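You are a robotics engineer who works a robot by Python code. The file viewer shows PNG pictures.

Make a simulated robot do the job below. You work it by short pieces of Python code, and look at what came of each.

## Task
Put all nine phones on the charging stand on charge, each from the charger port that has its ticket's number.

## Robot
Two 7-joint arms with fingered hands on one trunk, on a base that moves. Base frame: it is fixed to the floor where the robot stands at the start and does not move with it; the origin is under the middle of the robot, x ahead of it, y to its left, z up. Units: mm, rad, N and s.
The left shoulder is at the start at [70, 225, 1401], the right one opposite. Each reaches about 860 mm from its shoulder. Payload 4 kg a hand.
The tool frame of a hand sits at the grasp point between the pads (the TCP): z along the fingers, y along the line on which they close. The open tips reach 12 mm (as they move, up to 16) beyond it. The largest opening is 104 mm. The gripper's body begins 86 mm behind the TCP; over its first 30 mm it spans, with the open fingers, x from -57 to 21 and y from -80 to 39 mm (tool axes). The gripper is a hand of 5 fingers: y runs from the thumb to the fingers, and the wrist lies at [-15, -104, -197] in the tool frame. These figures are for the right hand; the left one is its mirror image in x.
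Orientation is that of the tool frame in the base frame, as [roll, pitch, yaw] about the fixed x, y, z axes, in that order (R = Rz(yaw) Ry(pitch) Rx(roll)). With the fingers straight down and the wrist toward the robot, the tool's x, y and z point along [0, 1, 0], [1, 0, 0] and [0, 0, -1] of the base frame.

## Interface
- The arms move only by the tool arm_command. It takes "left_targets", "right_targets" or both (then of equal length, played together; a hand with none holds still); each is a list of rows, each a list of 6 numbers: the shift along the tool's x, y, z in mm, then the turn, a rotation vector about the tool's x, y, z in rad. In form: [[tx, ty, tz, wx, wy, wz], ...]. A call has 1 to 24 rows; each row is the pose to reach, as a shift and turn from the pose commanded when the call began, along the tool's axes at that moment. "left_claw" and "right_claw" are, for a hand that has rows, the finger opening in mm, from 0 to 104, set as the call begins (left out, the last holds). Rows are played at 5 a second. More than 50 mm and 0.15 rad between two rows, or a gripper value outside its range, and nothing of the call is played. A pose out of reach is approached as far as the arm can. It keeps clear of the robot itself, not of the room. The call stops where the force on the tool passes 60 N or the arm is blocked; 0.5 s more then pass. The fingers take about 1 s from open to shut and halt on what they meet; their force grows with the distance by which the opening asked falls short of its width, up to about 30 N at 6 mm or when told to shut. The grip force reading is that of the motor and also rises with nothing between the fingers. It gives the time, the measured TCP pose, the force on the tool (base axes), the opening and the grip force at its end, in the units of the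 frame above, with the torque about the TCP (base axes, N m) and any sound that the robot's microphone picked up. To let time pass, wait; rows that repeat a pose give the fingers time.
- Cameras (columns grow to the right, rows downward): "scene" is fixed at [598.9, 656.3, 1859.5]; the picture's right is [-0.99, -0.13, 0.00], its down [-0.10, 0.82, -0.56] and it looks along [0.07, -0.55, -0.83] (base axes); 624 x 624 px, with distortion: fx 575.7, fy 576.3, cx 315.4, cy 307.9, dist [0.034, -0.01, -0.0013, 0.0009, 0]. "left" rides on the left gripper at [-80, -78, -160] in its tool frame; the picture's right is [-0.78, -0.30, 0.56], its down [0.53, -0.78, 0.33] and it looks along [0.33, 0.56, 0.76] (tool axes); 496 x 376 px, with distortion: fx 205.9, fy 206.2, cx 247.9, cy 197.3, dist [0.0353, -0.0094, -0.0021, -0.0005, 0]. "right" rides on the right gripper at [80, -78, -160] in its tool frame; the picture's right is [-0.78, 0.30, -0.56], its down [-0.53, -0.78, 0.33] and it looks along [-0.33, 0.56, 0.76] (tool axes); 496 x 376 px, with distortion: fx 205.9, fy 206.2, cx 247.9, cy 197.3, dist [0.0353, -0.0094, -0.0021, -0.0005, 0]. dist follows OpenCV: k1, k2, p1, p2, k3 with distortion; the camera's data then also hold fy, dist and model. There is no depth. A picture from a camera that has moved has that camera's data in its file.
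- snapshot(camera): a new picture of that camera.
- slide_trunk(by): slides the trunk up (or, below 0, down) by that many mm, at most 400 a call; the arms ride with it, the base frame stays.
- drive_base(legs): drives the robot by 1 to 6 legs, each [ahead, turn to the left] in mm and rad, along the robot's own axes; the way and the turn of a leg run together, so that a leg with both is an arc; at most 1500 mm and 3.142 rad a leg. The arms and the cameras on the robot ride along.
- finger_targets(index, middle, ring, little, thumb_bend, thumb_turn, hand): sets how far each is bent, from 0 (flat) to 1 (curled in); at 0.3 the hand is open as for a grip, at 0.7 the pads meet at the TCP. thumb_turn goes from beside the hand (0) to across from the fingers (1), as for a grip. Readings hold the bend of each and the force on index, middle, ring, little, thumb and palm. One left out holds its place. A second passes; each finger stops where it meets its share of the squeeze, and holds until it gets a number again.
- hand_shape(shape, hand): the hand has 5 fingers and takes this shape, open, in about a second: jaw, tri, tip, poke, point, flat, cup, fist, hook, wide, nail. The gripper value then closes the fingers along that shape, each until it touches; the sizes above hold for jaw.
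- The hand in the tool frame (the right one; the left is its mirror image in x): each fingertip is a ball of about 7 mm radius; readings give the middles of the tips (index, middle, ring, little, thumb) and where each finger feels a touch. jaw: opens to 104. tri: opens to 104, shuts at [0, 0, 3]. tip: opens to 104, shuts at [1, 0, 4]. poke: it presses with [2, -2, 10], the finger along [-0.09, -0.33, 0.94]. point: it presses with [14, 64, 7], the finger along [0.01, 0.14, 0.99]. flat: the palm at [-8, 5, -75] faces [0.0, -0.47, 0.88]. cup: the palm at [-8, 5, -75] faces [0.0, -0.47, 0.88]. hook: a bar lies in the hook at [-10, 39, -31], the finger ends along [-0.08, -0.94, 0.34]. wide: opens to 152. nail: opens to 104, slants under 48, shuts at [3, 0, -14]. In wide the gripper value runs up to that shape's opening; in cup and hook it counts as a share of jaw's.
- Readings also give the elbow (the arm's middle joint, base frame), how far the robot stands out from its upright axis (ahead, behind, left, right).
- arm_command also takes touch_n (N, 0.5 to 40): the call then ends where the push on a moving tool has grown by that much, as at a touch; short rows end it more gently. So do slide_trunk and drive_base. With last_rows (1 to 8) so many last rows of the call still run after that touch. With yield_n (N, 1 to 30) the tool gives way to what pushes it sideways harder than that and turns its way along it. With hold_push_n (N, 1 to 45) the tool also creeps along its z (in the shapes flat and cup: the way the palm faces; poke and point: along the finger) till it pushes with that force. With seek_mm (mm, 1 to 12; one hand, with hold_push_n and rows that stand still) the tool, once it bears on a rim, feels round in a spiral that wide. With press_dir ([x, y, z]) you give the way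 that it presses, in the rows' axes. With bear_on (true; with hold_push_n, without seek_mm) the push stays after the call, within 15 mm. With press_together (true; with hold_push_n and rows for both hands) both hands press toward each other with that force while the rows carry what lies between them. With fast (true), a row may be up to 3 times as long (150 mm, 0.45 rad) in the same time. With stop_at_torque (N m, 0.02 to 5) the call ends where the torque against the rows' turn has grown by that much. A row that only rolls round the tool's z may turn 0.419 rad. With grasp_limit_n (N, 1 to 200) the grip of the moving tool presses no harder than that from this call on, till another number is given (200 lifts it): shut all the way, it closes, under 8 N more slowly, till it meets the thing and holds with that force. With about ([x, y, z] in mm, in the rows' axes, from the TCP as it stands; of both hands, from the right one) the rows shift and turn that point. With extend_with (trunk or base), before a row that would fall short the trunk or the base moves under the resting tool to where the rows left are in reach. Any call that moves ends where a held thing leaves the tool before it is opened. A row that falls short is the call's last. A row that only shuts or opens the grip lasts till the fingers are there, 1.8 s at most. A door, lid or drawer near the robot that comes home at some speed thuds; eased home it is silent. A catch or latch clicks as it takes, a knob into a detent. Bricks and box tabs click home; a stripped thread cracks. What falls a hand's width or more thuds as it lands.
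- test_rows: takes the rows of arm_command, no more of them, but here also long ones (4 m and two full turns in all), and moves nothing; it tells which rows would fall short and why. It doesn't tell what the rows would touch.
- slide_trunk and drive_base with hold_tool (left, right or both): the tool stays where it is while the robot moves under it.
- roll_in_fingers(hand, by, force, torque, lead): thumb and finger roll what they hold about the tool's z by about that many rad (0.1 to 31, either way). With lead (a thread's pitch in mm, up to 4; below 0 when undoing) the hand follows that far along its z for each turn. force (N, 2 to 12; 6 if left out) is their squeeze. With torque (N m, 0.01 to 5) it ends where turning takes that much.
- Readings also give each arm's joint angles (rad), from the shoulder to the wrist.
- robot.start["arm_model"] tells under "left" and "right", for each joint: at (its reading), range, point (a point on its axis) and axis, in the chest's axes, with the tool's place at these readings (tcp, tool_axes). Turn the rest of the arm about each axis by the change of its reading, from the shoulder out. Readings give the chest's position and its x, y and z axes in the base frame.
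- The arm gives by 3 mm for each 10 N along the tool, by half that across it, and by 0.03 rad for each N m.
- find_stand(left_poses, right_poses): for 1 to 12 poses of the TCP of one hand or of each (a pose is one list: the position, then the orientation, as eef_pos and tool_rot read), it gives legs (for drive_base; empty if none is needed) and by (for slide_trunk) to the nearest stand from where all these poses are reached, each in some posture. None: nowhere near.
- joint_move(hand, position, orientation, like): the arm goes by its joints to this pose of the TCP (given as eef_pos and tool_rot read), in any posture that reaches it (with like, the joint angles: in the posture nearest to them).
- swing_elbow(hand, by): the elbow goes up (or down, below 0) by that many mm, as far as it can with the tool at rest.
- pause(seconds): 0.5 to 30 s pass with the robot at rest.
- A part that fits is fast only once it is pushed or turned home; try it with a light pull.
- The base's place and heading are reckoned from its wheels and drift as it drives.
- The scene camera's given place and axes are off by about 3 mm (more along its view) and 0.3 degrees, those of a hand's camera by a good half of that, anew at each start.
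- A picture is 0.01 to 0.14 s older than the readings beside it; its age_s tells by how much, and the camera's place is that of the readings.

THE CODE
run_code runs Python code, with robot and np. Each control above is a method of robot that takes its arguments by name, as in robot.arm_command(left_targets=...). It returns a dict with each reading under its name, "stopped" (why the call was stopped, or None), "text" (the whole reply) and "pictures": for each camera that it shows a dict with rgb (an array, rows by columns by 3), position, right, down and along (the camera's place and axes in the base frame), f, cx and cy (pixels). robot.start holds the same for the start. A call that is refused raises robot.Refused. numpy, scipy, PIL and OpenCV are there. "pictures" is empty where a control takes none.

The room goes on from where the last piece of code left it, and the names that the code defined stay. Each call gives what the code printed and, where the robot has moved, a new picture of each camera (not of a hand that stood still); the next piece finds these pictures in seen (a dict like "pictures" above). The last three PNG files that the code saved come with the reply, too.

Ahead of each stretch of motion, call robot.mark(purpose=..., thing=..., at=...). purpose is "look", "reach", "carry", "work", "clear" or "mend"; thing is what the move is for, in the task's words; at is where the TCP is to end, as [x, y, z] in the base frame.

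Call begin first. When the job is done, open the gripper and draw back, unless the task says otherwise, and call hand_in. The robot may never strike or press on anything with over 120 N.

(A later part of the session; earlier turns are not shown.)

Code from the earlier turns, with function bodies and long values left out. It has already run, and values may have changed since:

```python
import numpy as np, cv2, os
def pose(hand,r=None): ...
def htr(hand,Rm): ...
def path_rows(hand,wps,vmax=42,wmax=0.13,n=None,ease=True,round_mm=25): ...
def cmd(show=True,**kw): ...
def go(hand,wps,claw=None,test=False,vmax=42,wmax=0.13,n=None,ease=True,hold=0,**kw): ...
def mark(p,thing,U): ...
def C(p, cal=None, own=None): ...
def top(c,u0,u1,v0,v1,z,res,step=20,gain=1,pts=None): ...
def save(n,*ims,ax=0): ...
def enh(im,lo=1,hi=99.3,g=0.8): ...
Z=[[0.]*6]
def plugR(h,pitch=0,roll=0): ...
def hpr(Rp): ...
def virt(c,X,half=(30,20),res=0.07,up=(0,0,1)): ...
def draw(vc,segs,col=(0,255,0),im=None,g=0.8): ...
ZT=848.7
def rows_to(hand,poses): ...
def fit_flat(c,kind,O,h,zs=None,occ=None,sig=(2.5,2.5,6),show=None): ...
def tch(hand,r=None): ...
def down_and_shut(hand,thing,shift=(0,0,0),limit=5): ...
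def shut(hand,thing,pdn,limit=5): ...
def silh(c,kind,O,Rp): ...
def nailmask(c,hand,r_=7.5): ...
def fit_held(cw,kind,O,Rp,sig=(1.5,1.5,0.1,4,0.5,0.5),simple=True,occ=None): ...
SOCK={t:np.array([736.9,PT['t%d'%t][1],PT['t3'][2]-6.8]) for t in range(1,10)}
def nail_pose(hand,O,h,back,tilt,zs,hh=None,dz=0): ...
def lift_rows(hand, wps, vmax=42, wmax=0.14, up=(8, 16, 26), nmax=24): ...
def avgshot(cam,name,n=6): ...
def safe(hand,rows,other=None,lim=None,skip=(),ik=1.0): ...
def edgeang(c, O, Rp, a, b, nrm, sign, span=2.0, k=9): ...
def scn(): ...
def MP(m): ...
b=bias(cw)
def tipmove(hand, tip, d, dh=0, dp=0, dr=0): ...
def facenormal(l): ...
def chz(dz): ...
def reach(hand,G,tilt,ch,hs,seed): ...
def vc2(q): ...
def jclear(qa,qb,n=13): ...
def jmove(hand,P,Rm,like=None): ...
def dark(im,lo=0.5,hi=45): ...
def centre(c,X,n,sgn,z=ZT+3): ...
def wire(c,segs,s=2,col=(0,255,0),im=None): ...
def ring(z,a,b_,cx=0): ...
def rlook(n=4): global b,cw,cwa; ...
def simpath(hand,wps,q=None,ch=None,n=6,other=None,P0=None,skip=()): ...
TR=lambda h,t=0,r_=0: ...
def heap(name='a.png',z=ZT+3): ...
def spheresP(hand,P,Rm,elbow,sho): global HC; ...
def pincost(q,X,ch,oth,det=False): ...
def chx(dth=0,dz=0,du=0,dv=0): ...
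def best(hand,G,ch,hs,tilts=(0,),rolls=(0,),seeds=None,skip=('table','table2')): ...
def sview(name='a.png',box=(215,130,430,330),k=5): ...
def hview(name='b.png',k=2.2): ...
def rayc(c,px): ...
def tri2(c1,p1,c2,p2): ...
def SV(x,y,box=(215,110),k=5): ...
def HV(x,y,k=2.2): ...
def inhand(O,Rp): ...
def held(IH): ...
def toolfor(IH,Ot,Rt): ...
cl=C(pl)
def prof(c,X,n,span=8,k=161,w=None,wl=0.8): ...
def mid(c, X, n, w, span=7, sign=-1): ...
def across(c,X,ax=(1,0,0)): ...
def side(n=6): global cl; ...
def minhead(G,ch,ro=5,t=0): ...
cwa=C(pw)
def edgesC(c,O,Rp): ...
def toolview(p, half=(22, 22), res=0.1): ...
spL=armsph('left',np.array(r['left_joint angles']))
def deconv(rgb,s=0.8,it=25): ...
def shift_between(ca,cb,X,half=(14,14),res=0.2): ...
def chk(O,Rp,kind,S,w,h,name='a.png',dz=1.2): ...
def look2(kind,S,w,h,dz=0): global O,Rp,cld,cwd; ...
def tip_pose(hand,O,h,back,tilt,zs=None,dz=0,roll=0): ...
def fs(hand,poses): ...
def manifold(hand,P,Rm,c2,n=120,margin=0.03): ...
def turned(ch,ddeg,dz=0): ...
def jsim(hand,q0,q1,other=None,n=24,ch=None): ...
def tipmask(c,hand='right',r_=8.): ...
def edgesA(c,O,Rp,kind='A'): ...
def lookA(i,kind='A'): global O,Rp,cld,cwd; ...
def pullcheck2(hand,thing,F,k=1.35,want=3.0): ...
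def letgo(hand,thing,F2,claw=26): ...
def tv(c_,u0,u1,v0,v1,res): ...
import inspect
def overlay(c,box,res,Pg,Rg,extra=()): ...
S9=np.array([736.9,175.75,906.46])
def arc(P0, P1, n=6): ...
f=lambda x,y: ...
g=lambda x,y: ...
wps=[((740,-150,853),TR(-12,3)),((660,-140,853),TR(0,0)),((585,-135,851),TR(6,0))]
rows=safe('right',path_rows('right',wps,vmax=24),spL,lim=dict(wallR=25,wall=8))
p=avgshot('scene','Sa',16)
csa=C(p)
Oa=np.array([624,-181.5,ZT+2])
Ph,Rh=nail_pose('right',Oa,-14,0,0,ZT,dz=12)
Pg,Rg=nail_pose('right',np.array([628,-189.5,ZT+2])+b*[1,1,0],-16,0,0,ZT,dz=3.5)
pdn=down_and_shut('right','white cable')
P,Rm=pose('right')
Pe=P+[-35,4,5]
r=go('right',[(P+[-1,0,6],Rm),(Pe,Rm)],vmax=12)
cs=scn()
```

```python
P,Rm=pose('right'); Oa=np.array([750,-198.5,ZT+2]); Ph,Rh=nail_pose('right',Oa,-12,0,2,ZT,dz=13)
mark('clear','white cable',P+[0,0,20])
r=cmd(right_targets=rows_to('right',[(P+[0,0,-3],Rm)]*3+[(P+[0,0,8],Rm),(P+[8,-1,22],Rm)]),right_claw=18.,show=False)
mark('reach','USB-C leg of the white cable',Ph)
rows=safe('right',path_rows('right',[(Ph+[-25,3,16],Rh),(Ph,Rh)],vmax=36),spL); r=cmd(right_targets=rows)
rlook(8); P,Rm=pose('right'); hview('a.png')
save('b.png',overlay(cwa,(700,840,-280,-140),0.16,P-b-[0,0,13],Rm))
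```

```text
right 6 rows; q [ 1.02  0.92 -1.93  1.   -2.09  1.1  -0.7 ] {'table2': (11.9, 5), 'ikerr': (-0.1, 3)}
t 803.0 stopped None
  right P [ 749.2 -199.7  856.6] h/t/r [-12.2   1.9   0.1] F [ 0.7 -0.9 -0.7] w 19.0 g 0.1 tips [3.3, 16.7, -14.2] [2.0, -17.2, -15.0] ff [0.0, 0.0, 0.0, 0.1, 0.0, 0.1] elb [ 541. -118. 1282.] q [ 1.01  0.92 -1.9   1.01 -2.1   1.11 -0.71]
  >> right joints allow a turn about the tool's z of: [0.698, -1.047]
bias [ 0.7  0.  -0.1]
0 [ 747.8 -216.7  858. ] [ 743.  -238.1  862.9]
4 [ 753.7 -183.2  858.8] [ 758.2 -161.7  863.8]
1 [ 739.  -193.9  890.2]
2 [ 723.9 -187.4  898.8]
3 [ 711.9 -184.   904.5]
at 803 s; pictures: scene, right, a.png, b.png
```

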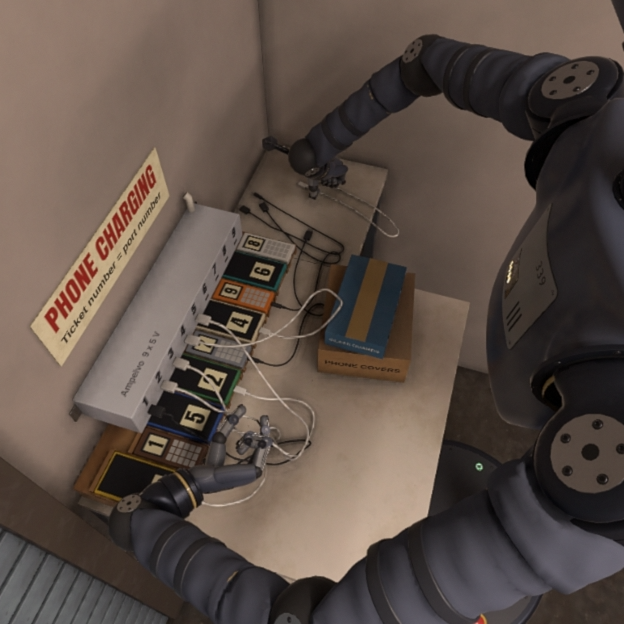

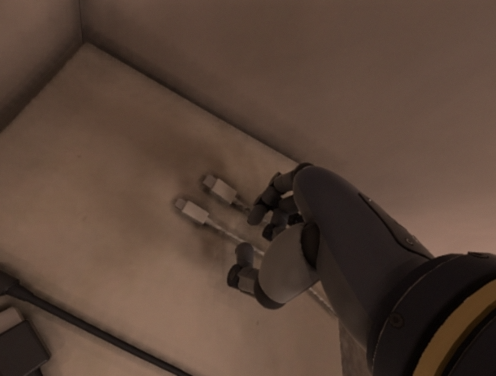

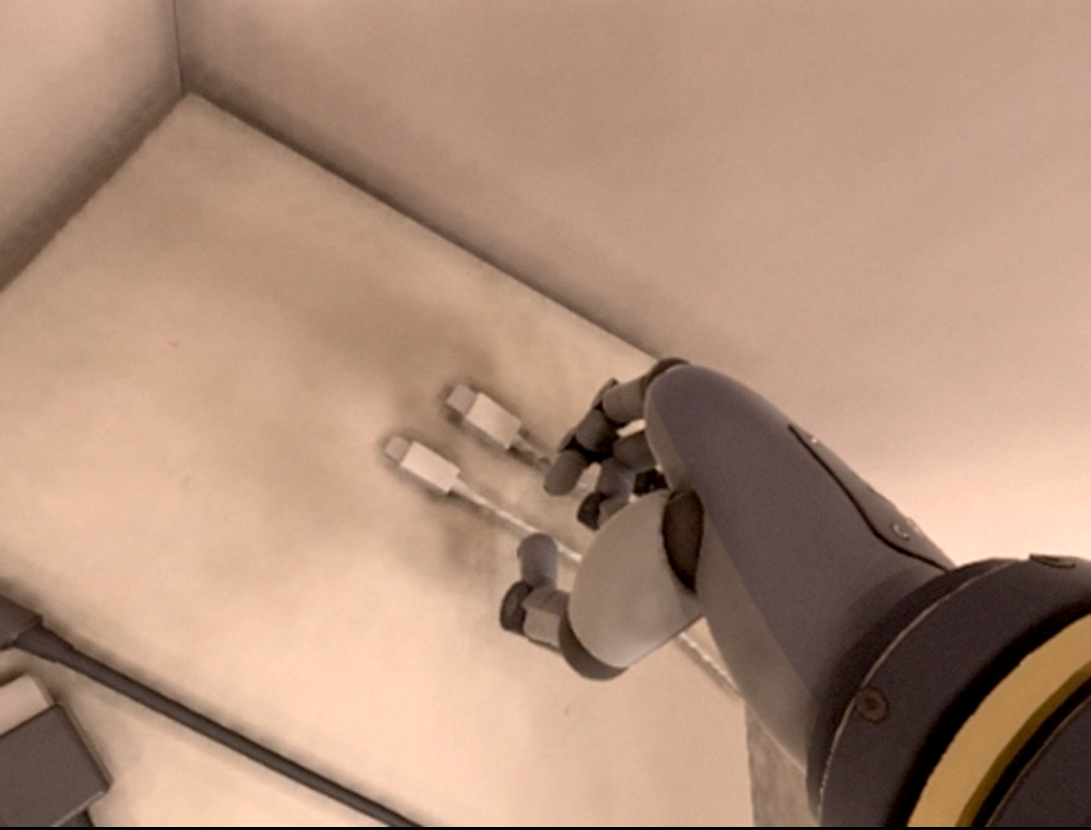

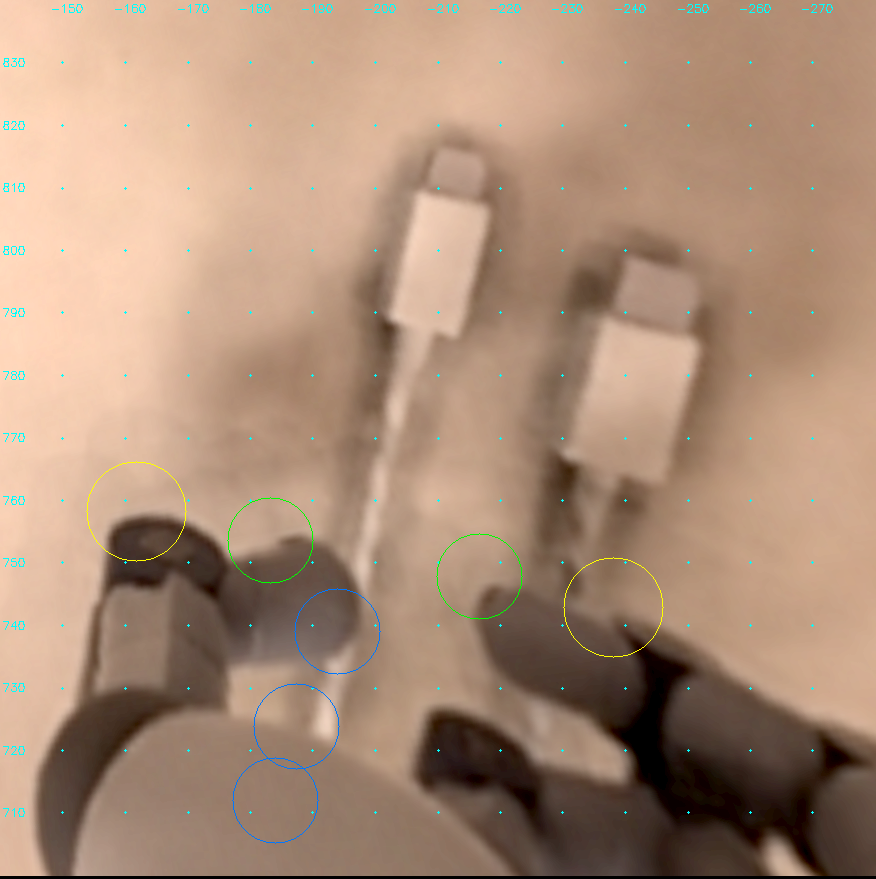

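```python
Pg,Rg=nail_pose('right',np.array([748,-194.5,ZT+2])+b*[1,1,0],-12,0,2,ZT,dz=3.5)
mark('reach','USB-C leg of the white cable',Pg)
r=go('right',[(Pg,Rg)],n=3,touch_n=3,show=False)
pdn=down_and_shut('right','white cable')
mark('work','grip USB-C leg of the white cable',pose('right')[0])
r=cmd(right_targets=Z*5,right_claw=0.,grasp_limit_n=14,hold_push_n=2.5,press_dir=pdn,show=False); print(r['right_width'],tch('right'))
P,Rm=pose('right'); Pe=np.array([757,-165,848.])
mark('carry','USB-C plug away from the USB-A plug',Pe)
rows=safe('right',lift_rows('right',[((752,-180,872),TR(-6,4)),((757,-165,866),TR(-2,4)),(Pe,TR(-4,3))],vmax=12,up=(7,15)),spL)
r=cmd(right_targets=rows)
rlook(6); cs=scn(); hview('a.png'); save('b.png',enh(top(cwa,700,850,-280,-120,ZT+4,0.18,step=20),g=0.8))
```

```text
down [ 747.1 -195.5  843.7] Fz [-0.12, -0.04, 1.01] ff [2.1, 0.1, 0.0, 0.1, 0.2, 0.1] touch {0: [5.2, 14.3, -7.1]} z [np.float64(851.0)]
0.0 {4: [-1.2, -2.0, -6.0]}
right 8 rows; q [ 1.02  0.9  -1.93  1.09 -2.22  1.09 -0.66] {'table2': (4.2, 7), 'ikerr': (-0.3, 2)}
t 809.8 stopped None
  right P [ 756.4 -163.4  845.9] h/t/r [-4.3  3.2  0.1] F [-1.1  1.   0.1] w 0.0 g 13.8 tips [5.1, 3.6, -12.9] [2.6, -7.9, -13.7] ff [0.0, 0.1, 0.0, 0.0, 0.0, 0.0] elb [ 542. -116. 1278.] q [ 1.01  0.9  -1.92  1.09 -2.22  1.09 -0.66]
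  >> right joints allow a turn about the tool's z of: [0.873, -0.873]
bias [ 0.2  1.1 -0.5]
at 810 s; pictures: scene, right, a.png, b.png
```

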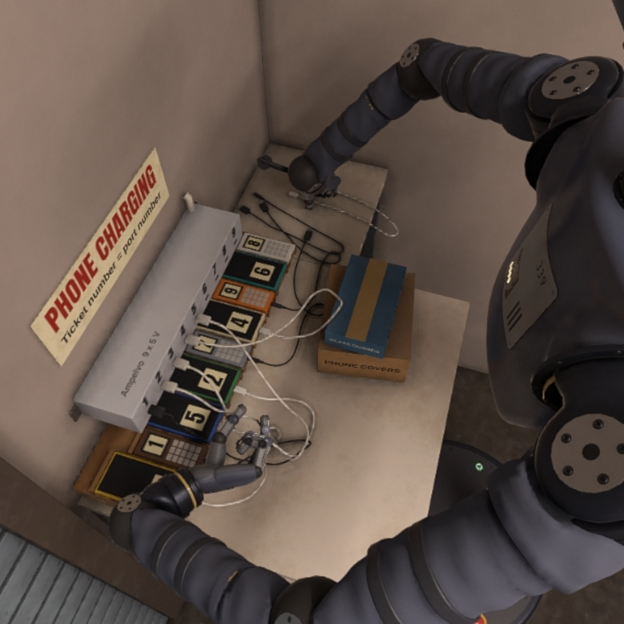

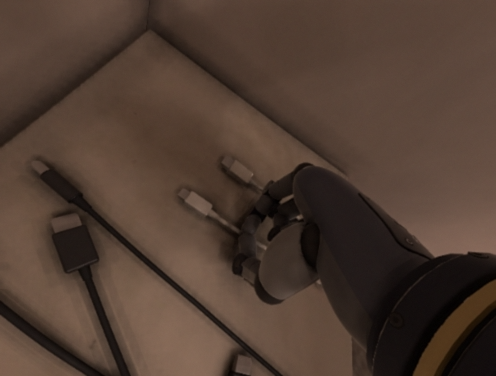

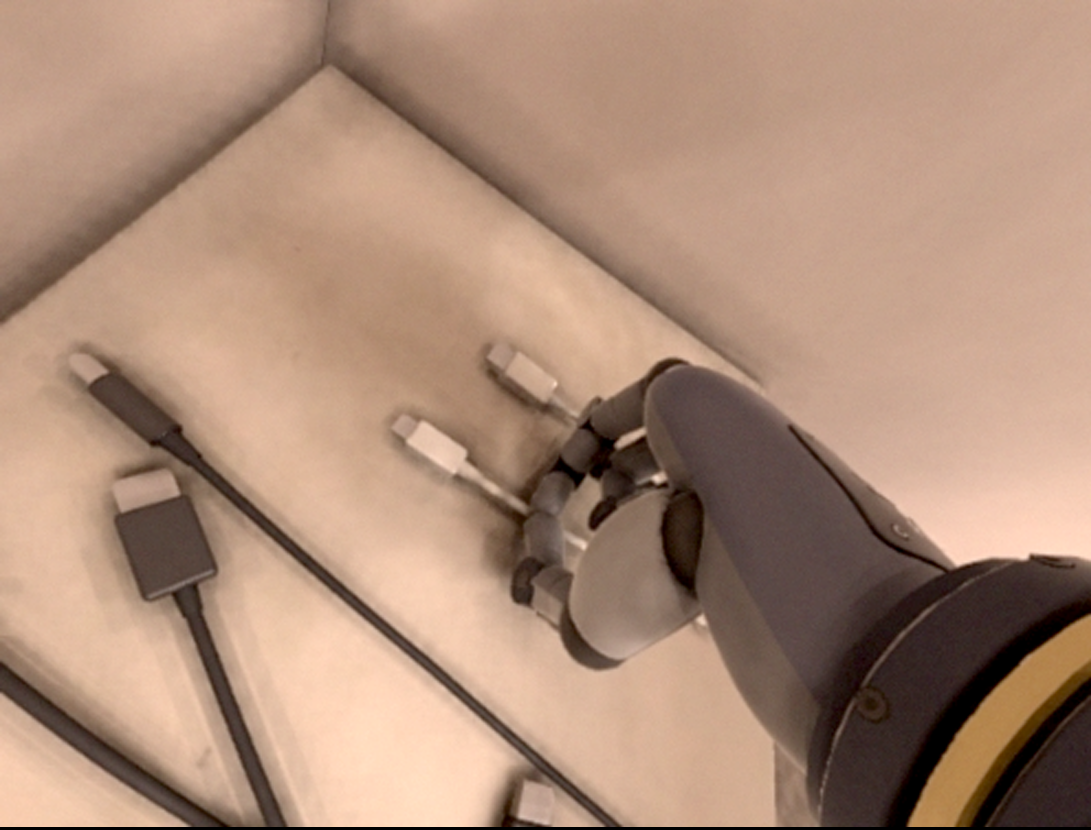

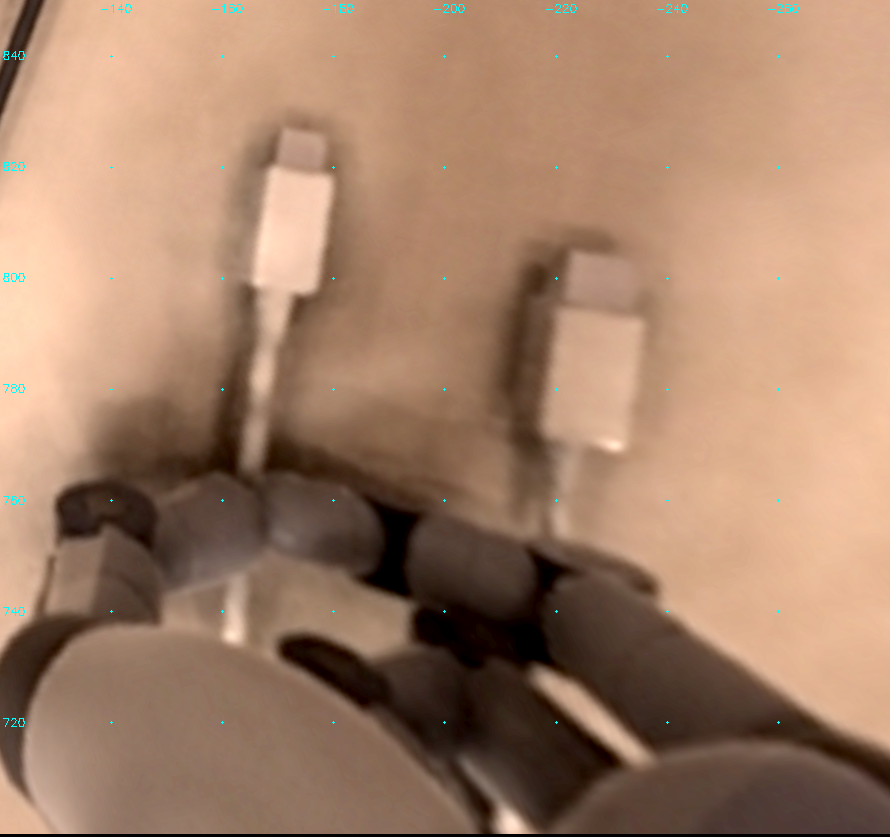

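```python
P,Rm=pose('right'); O=np.array([819,-174,ZT+3.2]); Ph,Rh=nail_pose('right',O,-7,15,4,ZT,dz=13)
mark('reach','USB-C plug for phone 6',Ph)
rows=rows_to('right',[(P,Rm)]*3+[(P+[0,0,6],Rm),(P+[10,-2,13],Rm),((P+Ph)/2+[8,0,9],Rh),(Ph+[-3,0,1],Rh),(Ph,Rh)])
r=cmd(right_targets=safe('right',rows,spL),right_claw=21.)
rlook(10); O,Rp=fit_flat(cwa,'C',O,-7,occ=nailmask(cwa,'right',8.5)); P,Rm=pose('right')
OA,RA=fit_flat(cwa,'A',np.array([793,-227,ZT+4]),-6,occ=nailmask(cwa,'right',8.5))
Pg,Rg=nail_pose('right',O,hpr(Rp)[0],15,4,ZT,dz=0)
save('b.png',overlay(cwa,(750,850,-250,-120),0.14,Pg,Rg,[('C',O,Rp),('A',OA,RA)]))
```

```text
right 8 rows; q [ 1.02  0.79 -1.88  0.84 -2.12  1.07 -0.8 ] {'table2': (2.0, 2), 'wall': (20.9, 7), 'ikerr': (-0.3, 4)}
t 812.5 stopped None
  right P [ 804.7 -174.9  856.1] h/t/r [-6.8  4.1 -0. ] F [-0.7 -0.3  0.5] w 21.1 g 0.1 tips [1.9, 18.0, -12.9] [2.9, -18.9, -15.0] ff [0.1, 0.0, 0.1, 0.0, 0.0, 0.1] elb [ 566.  -85. 1265.] q [ 1.02  0.79 -1.88  0.84 -2.13  1.08 -0.8 ]
  >> right joints allow a turn about the tool's z of: [0.349, -1.047]
bias [ 0.6  0.2 -0.4]
 fit [ 819.85 -172.13  851.85   -8.87    0.      0.  ] sd [0.12 0.11 0.02 0.47 0.05 0.05] rms 2.8
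 fit [ 796.1  -227.94  852.7   -13.95   -0.      0.  ] sd [0.31 0.27 0.02 0.97 0.05 0.05] rms 4.0
0 [ 802.5 -189.   855.9] [ 798.8 -210.6  860.9]
4 [ 809.1 -152.6  858.1] [ 812.1 -130.8  863.1]
1 [ 793.4 -165.5  889.2]
2 [ 776.9 -159.5  896. ]
3 [ 765.9 -157.3  902.2]
at 812 s; pictures: scene, right, b.png
```

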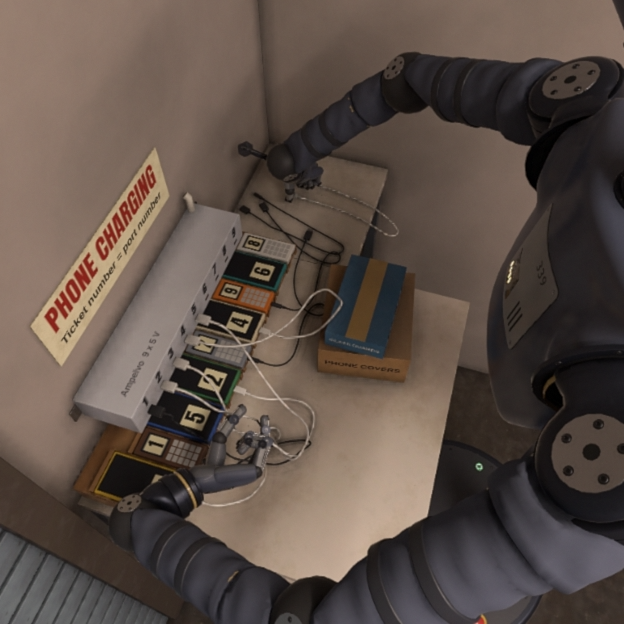

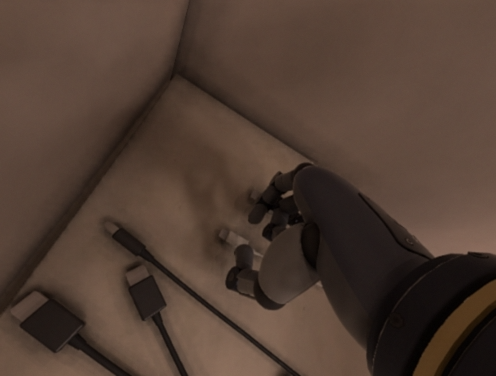

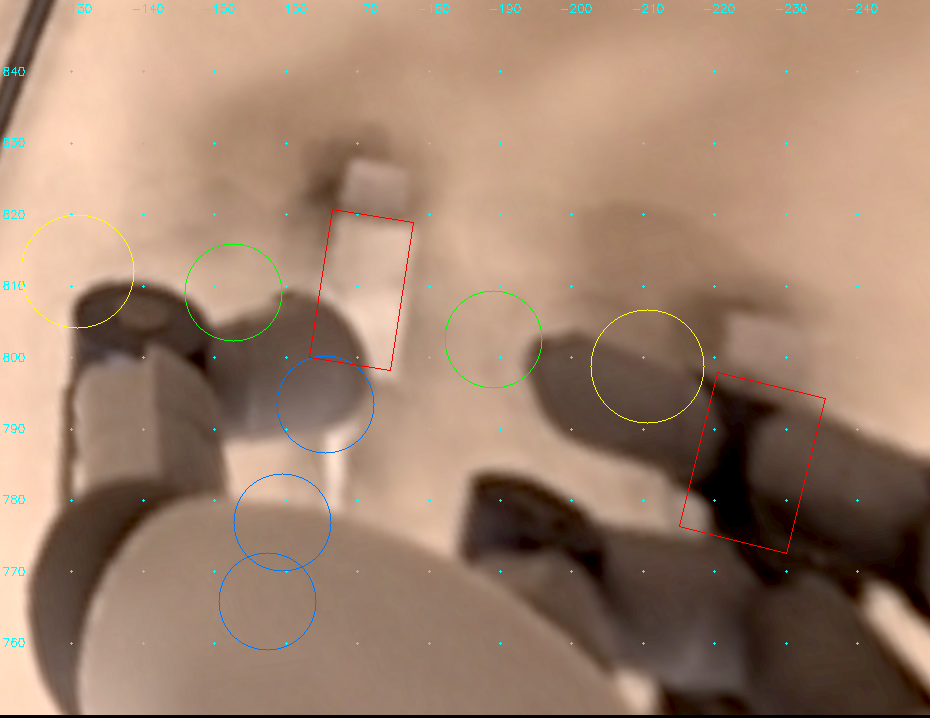

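```python
hC=-7.5; O=np.array([819.7,-172.3,ZT+3.15])
Pg,Rg=nail_pose('right',O+b*[1,1,0],hC,14.5,4,ZT,dz=3.5); mark('reach','USB-C plug for phone 6',Pg)
r=go('right',[(Pg,Rg)],n=3,touch_n=3,show=False)
pdn=down_and_shut('right','USB-C plug')
t=tch('right'); P,Rm=pose('right')
if t and min((P+Rm@np.array(v))[2] for v in t.values())<851.5:
    shut('right','USB-C plug for phone 6',pdn,limit=5)
    r=cmd(right_targets=Z*3,right_claw=0.,grasp_limit_n=15,hold_push_n=3,press_dir=pdn,show=False)
    print(pose('right')[0].round(1),r['right_width'],r['right_finger forces'],tch('right'),r['right_fingertips'][0],r['right_fingertips'][4])
rlook(10); O3,Rp3=fit_flat(cwa,'C',O,hC,occ=nailmask(cwa,'right',8.5))
v=virt(cwa,O3-[6,0,0],(28,28),0.08,up=(1,0,0)); save('b.png',np.concatenate([draw(v,[]),draw(v,silh(cwa,'C',O3,Rp3))],1))
```

```text
down [ 803.9 -171.9  843.4] Fz [-0.08, -0.37, 0.74] ff [1.8, 0.0, 0.0, 0.1, 0.1, 0.1] touch {0: [4.3, 14.7, -6.7]} z [np.float64(850.5)]
 shut [ 804.9 -171.9  842. ] w 9.5 ff [5.6, 0.0, 0.0, 0.1, 3.5, 0.1] tips [3.6, 9.7, -14.2] [3.4, -13.7, -16.0] touch {0: [4.1, 8.3, -10.0], 4: [3.4, -6.7, -15.0]}
[ 804.9 -172.2  842.5] 7.9 [13.9, 0.0, 0.1, 0.0, 11.9, 0.1] {0: [1.3, 6.4, -9.0], 4: [1.3, -6.9, -11.4]} [2.7, 10.6, -13.6] [3.3, -12.7, -14.9]
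bias [0.9 0.2 0.2]
 fit [ 819.03 -172.59  851.85   -6.92    0.02    0.02] sd [0.12 0.08 0.02 0.43 0.05 0.05] rms 3.3
at 817 s; pictures: scene, right, b.png
```

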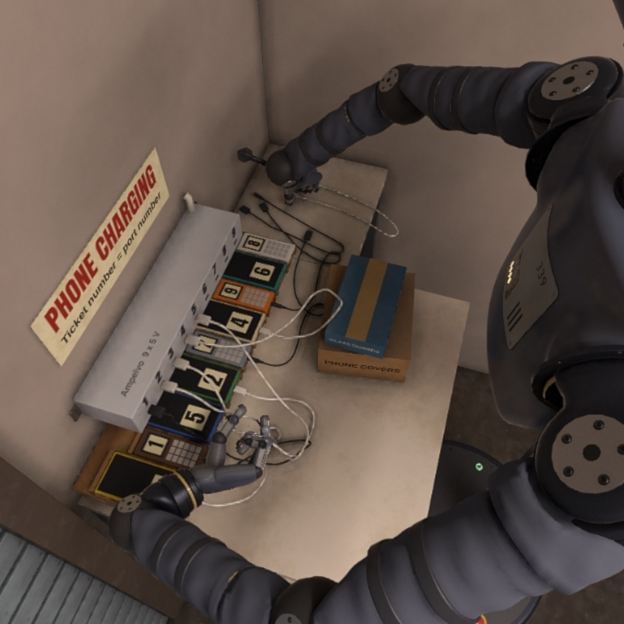

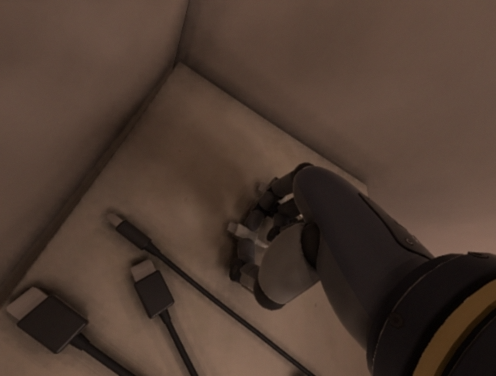

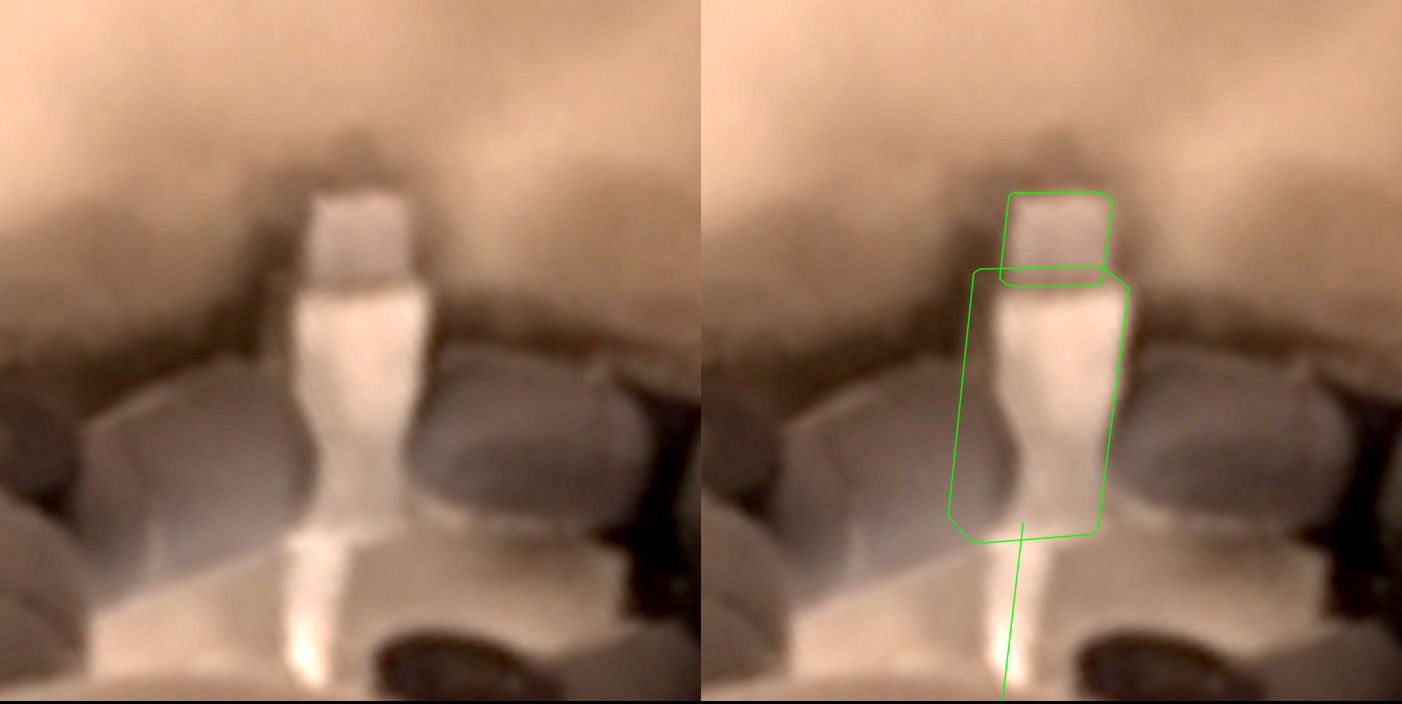

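```python
O=np.array([819.0,-172.5,852.3]); Rp=plugR(-6.5); IH=inhand(O,Rp); S6=SOCK[6].copy()
Pt,Rt=toolfor(IH,S6-[6.8+12,0,-4],plugR(0)); print(Pt,htr('right',Rt))
wps=[((797,-150,925),TR(-5,4)),((768,-70,985),TR(-2,4)),((722,30,985),Rt),((Pt[0]-2,98,930),Rt),(Pt,Rt)]
rows=safe('right',lift_rows('right',wps,vmax=34),spL); mark('carry','USB-C plug to phone 6',Pt)
r=cmd(right_targets=rows+[rows[-1]],grasp_limit_n=16); print(tch('right'))
look2('C',S6,8.8,3.2); cs=scn(); sview('c.png',box=(220,130,420,360),k=4)
```

```text
[704.04 109.21 900.66] [-0.95  4.24 -0.26]
right 16 rows; q [ 1.09  0.61 -1.9   1.6  -2.25  1.65 -0.15] {'table2': (6.6, 0), 'stand': (19.8, 15), 'charger': (39.6, 15), 'wall': (19.3, 1), 'blue': (33.8, 14), 'brown': (8.3, 15), 'ikerr': (-0.3, 15)}
t 820.9 stopped None
  right P [704.2 109.4 900.3] h/t/r [-1.2  4.  -0. ] F [0.7 0.1 0. ] w 6.5 g 16.2 tips [3.8, 10.1, -12.9] [3.9, -13.2, -15.1] ff [13.0, 0.1, 0.0, 0.1, 13.0, 0.1] elb [ 597.  -34. 1262.] q [ 1.09  0.62 -1.88  1.61 -2.24  1.66 -0.15]
  >> right joints allow a turn about the tool's z of: [3.491, -1.047]
{0: [0.9, 4.4, -10.0], 4: [1.3, -7.6, -10.3]}
R354 own [ 0.   -0.17 -0.49 -2.25 -0.13  2.08] rms px 1.63
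bias [ 0.5 -0.5 -0.4]
held [718.7  111.28 910.59] [-0.2 -0.3  0.2] tip depth -11.4
at 821 s; pictures: scene, right, a.png, c.png
```

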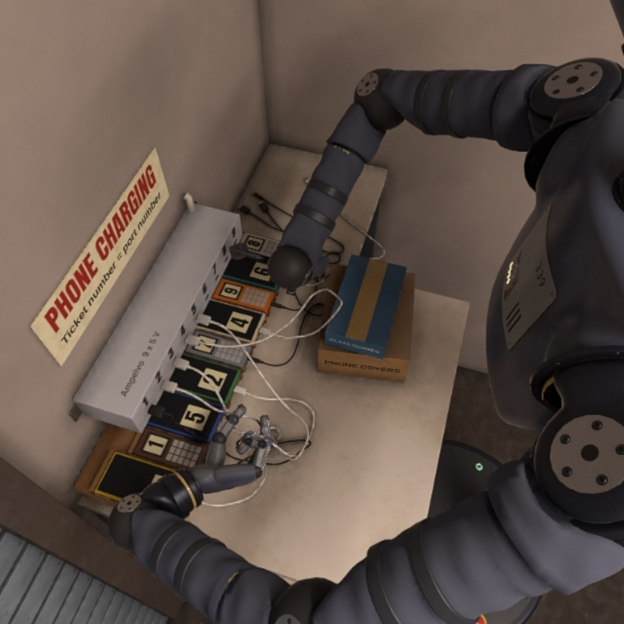

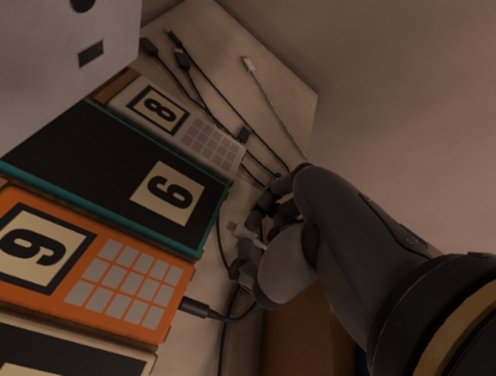

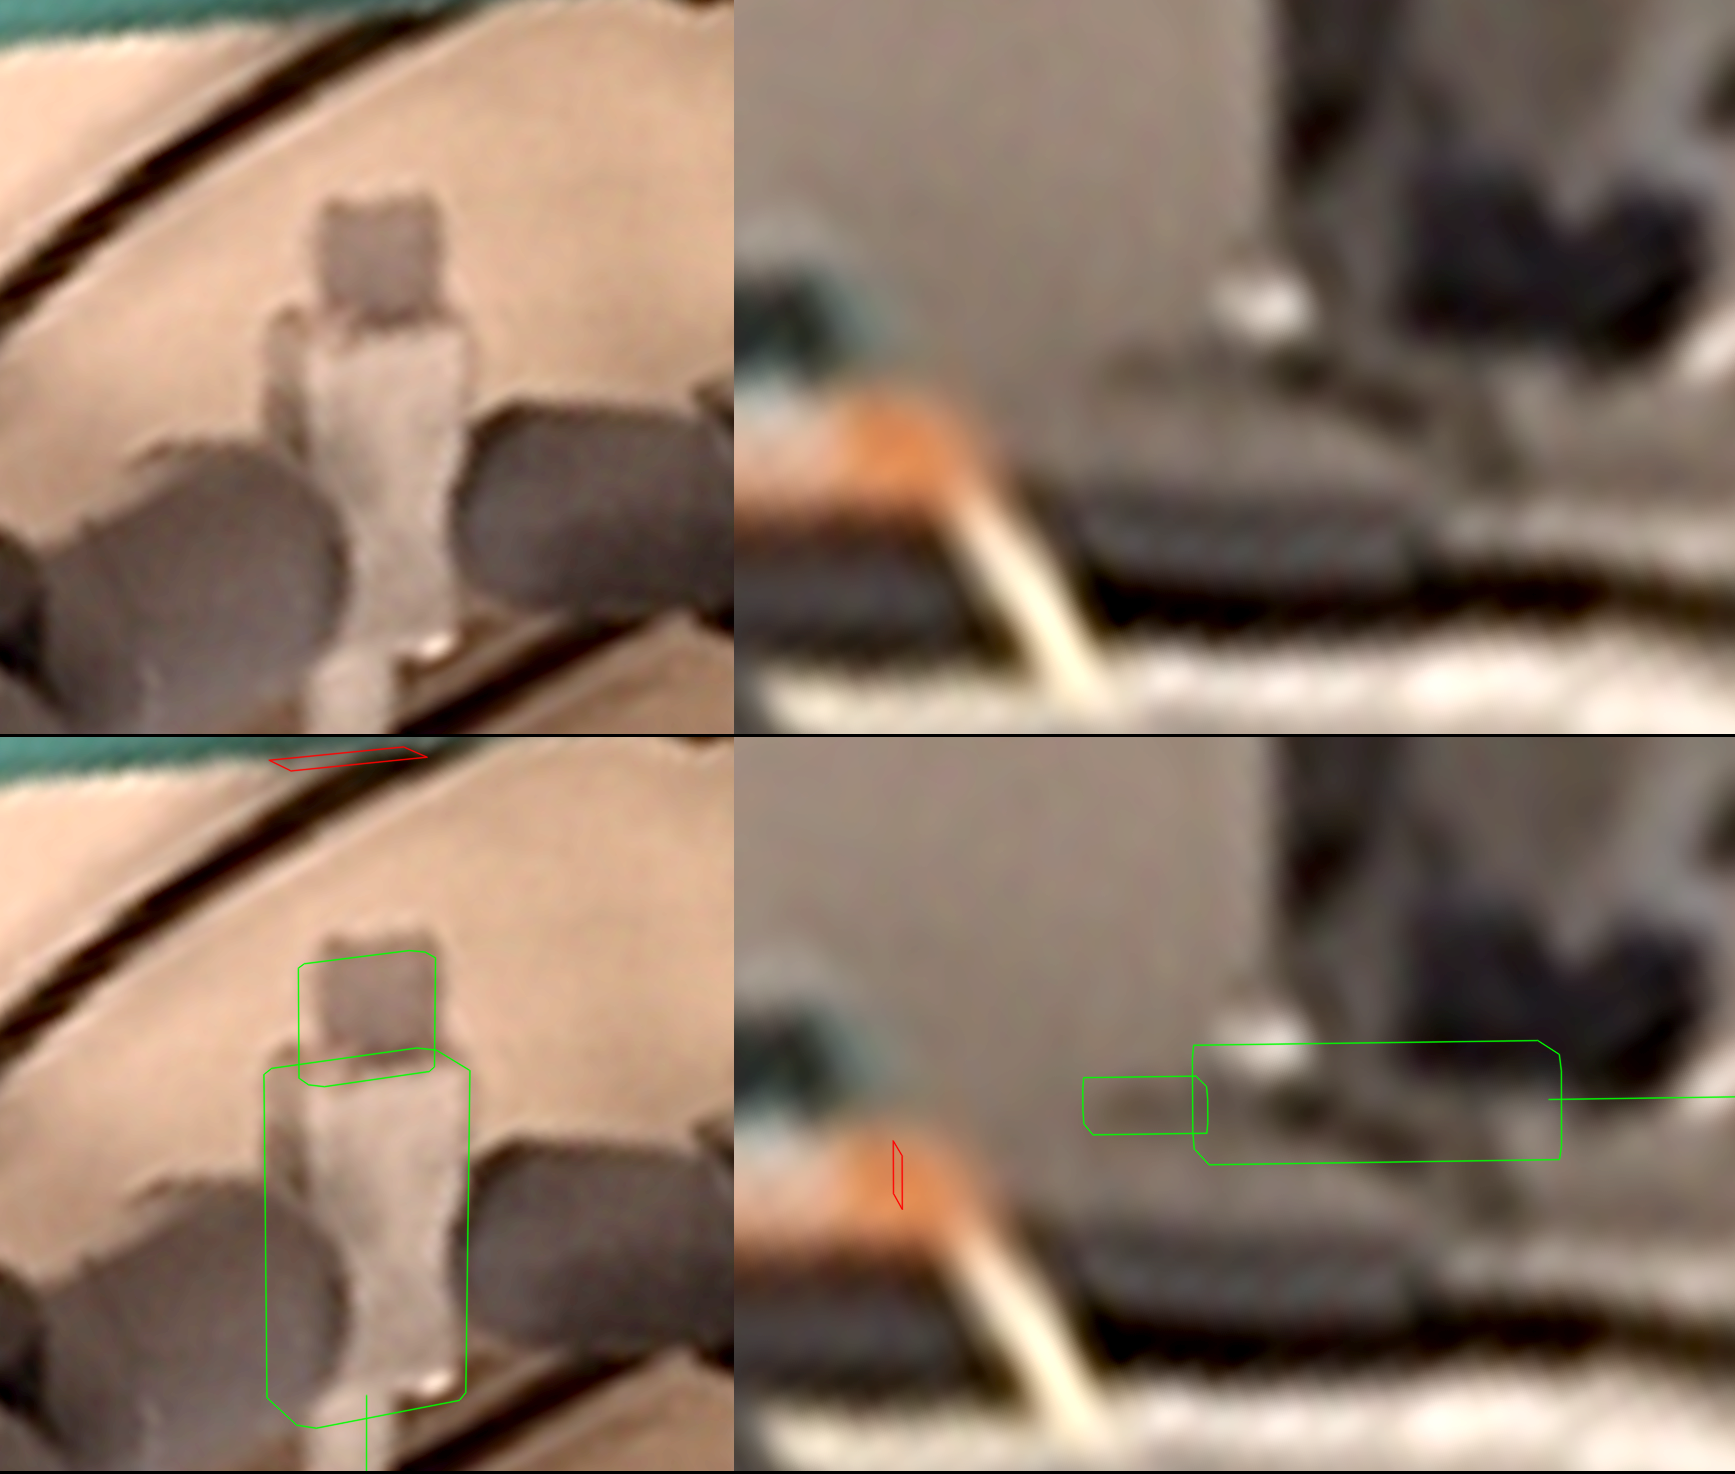

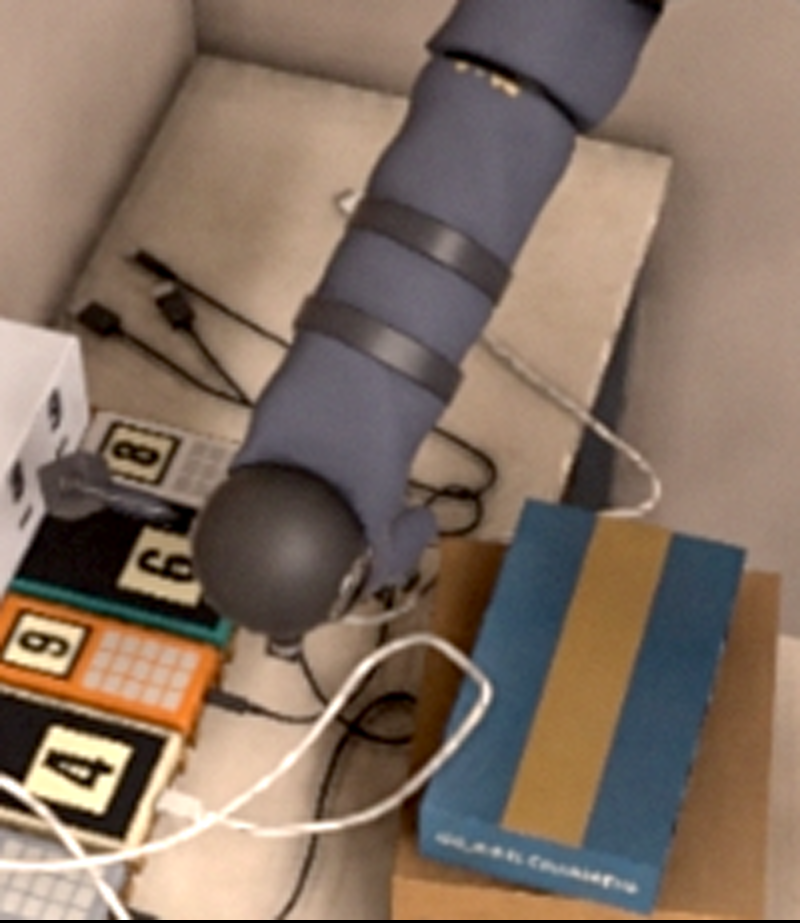

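```python
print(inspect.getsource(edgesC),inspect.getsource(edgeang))
rlook(20); cwd=dict(cwa); cwd['rgb']=deconv(cwa['rgb'],0.6,12); O,Rp=held(IH)
for u in (742,750,790,805):
    s,p=prof(cwa,np.array([u,110.5,913.2]),(0,1,0),span=38,k=305,w=(1,0,0)); d=np.gradient(p)
    print(u,[(float(round(110.5+s[i],1)),float(round(d[i],1))) for i in range(2,len(d)-2) if abs(d[i])>0.8 and abs(d[i])==np.abs(d[i-2:i+3]).max()])
save('a.png',enh(top(cwd,690,800,65,205,913.2,0.12,step=10),g=0.7))
O4,R4=fit_held(cwa,'C',O,Rp,sig=(1.5,1.5,0.1,4,0.5,3))
side(40); cld=dict(cl); cld['rgb']=deconv(cl['rgb'],0.7,15); v2=virt(cld,O-[8,0,9],(40,30),0.09)
seg=silh(cl,'C',SOCK[4]-[0.8,0,0],plugR(0))+silh(cl,'B',S9-[1.8,0,0],plugR(0))
save('b.png',np.concatenate([draw(v2,[]),draw(v2,seg,(255,0,0),draw(v2,silh(cl,'C',O4,R4)))],1))
```

```text
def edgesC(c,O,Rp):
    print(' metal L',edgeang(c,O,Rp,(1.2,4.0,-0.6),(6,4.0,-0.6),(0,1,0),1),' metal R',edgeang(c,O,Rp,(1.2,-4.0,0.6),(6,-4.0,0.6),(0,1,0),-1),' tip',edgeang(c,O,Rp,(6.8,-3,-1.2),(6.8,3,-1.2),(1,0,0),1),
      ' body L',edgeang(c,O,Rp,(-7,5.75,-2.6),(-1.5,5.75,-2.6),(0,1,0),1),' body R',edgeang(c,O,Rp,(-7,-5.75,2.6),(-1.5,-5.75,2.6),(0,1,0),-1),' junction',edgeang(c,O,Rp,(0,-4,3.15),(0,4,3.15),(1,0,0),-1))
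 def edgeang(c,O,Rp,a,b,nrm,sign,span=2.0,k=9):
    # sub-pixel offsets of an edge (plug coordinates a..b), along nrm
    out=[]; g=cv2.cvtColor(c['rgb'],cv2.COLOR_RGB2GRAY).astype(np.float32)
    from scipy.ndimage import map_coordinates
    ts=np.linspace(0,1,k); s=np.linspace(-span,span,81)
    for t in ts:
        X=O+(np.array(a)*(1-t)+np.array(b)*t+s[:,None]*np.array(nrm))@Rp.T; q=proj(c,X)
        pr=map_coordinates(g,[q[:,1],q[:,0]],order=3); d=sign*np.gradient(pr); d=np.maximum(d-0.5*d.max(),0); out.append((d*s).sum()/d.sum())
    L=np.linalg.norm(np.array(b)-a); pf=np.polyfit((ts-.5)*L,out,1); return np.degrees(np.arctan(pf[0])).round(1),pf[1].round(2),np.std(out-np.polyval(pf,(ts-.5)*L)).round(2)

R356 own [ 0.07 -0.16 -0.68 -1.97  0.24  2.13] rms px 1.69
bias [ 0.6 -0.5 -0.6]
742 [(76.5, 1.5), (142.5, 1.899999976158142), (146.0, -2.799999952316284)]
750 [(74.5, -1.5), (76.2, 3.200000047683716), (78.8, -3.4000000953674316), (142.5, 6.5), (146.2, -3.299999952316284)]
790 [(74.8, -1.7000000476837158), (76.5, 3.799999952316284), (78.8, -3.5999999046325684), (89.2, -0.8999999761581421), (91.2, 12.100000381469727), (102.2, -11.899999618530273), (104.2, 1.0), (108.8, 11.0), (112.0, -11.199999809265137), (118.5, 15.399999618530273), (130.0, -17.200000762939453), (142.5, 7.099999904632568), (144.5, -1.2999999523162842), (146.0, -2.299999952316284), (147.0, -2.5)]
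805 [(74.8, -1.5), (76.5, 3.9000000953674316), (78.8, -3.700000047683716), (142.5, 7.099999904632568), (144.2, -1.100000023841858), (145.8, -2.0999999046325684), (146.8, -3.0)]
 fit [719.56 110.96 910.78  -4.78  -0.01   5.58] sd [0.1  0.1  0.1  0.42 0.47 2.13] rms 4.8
at 821 s; pictures: a.png, b.png
```

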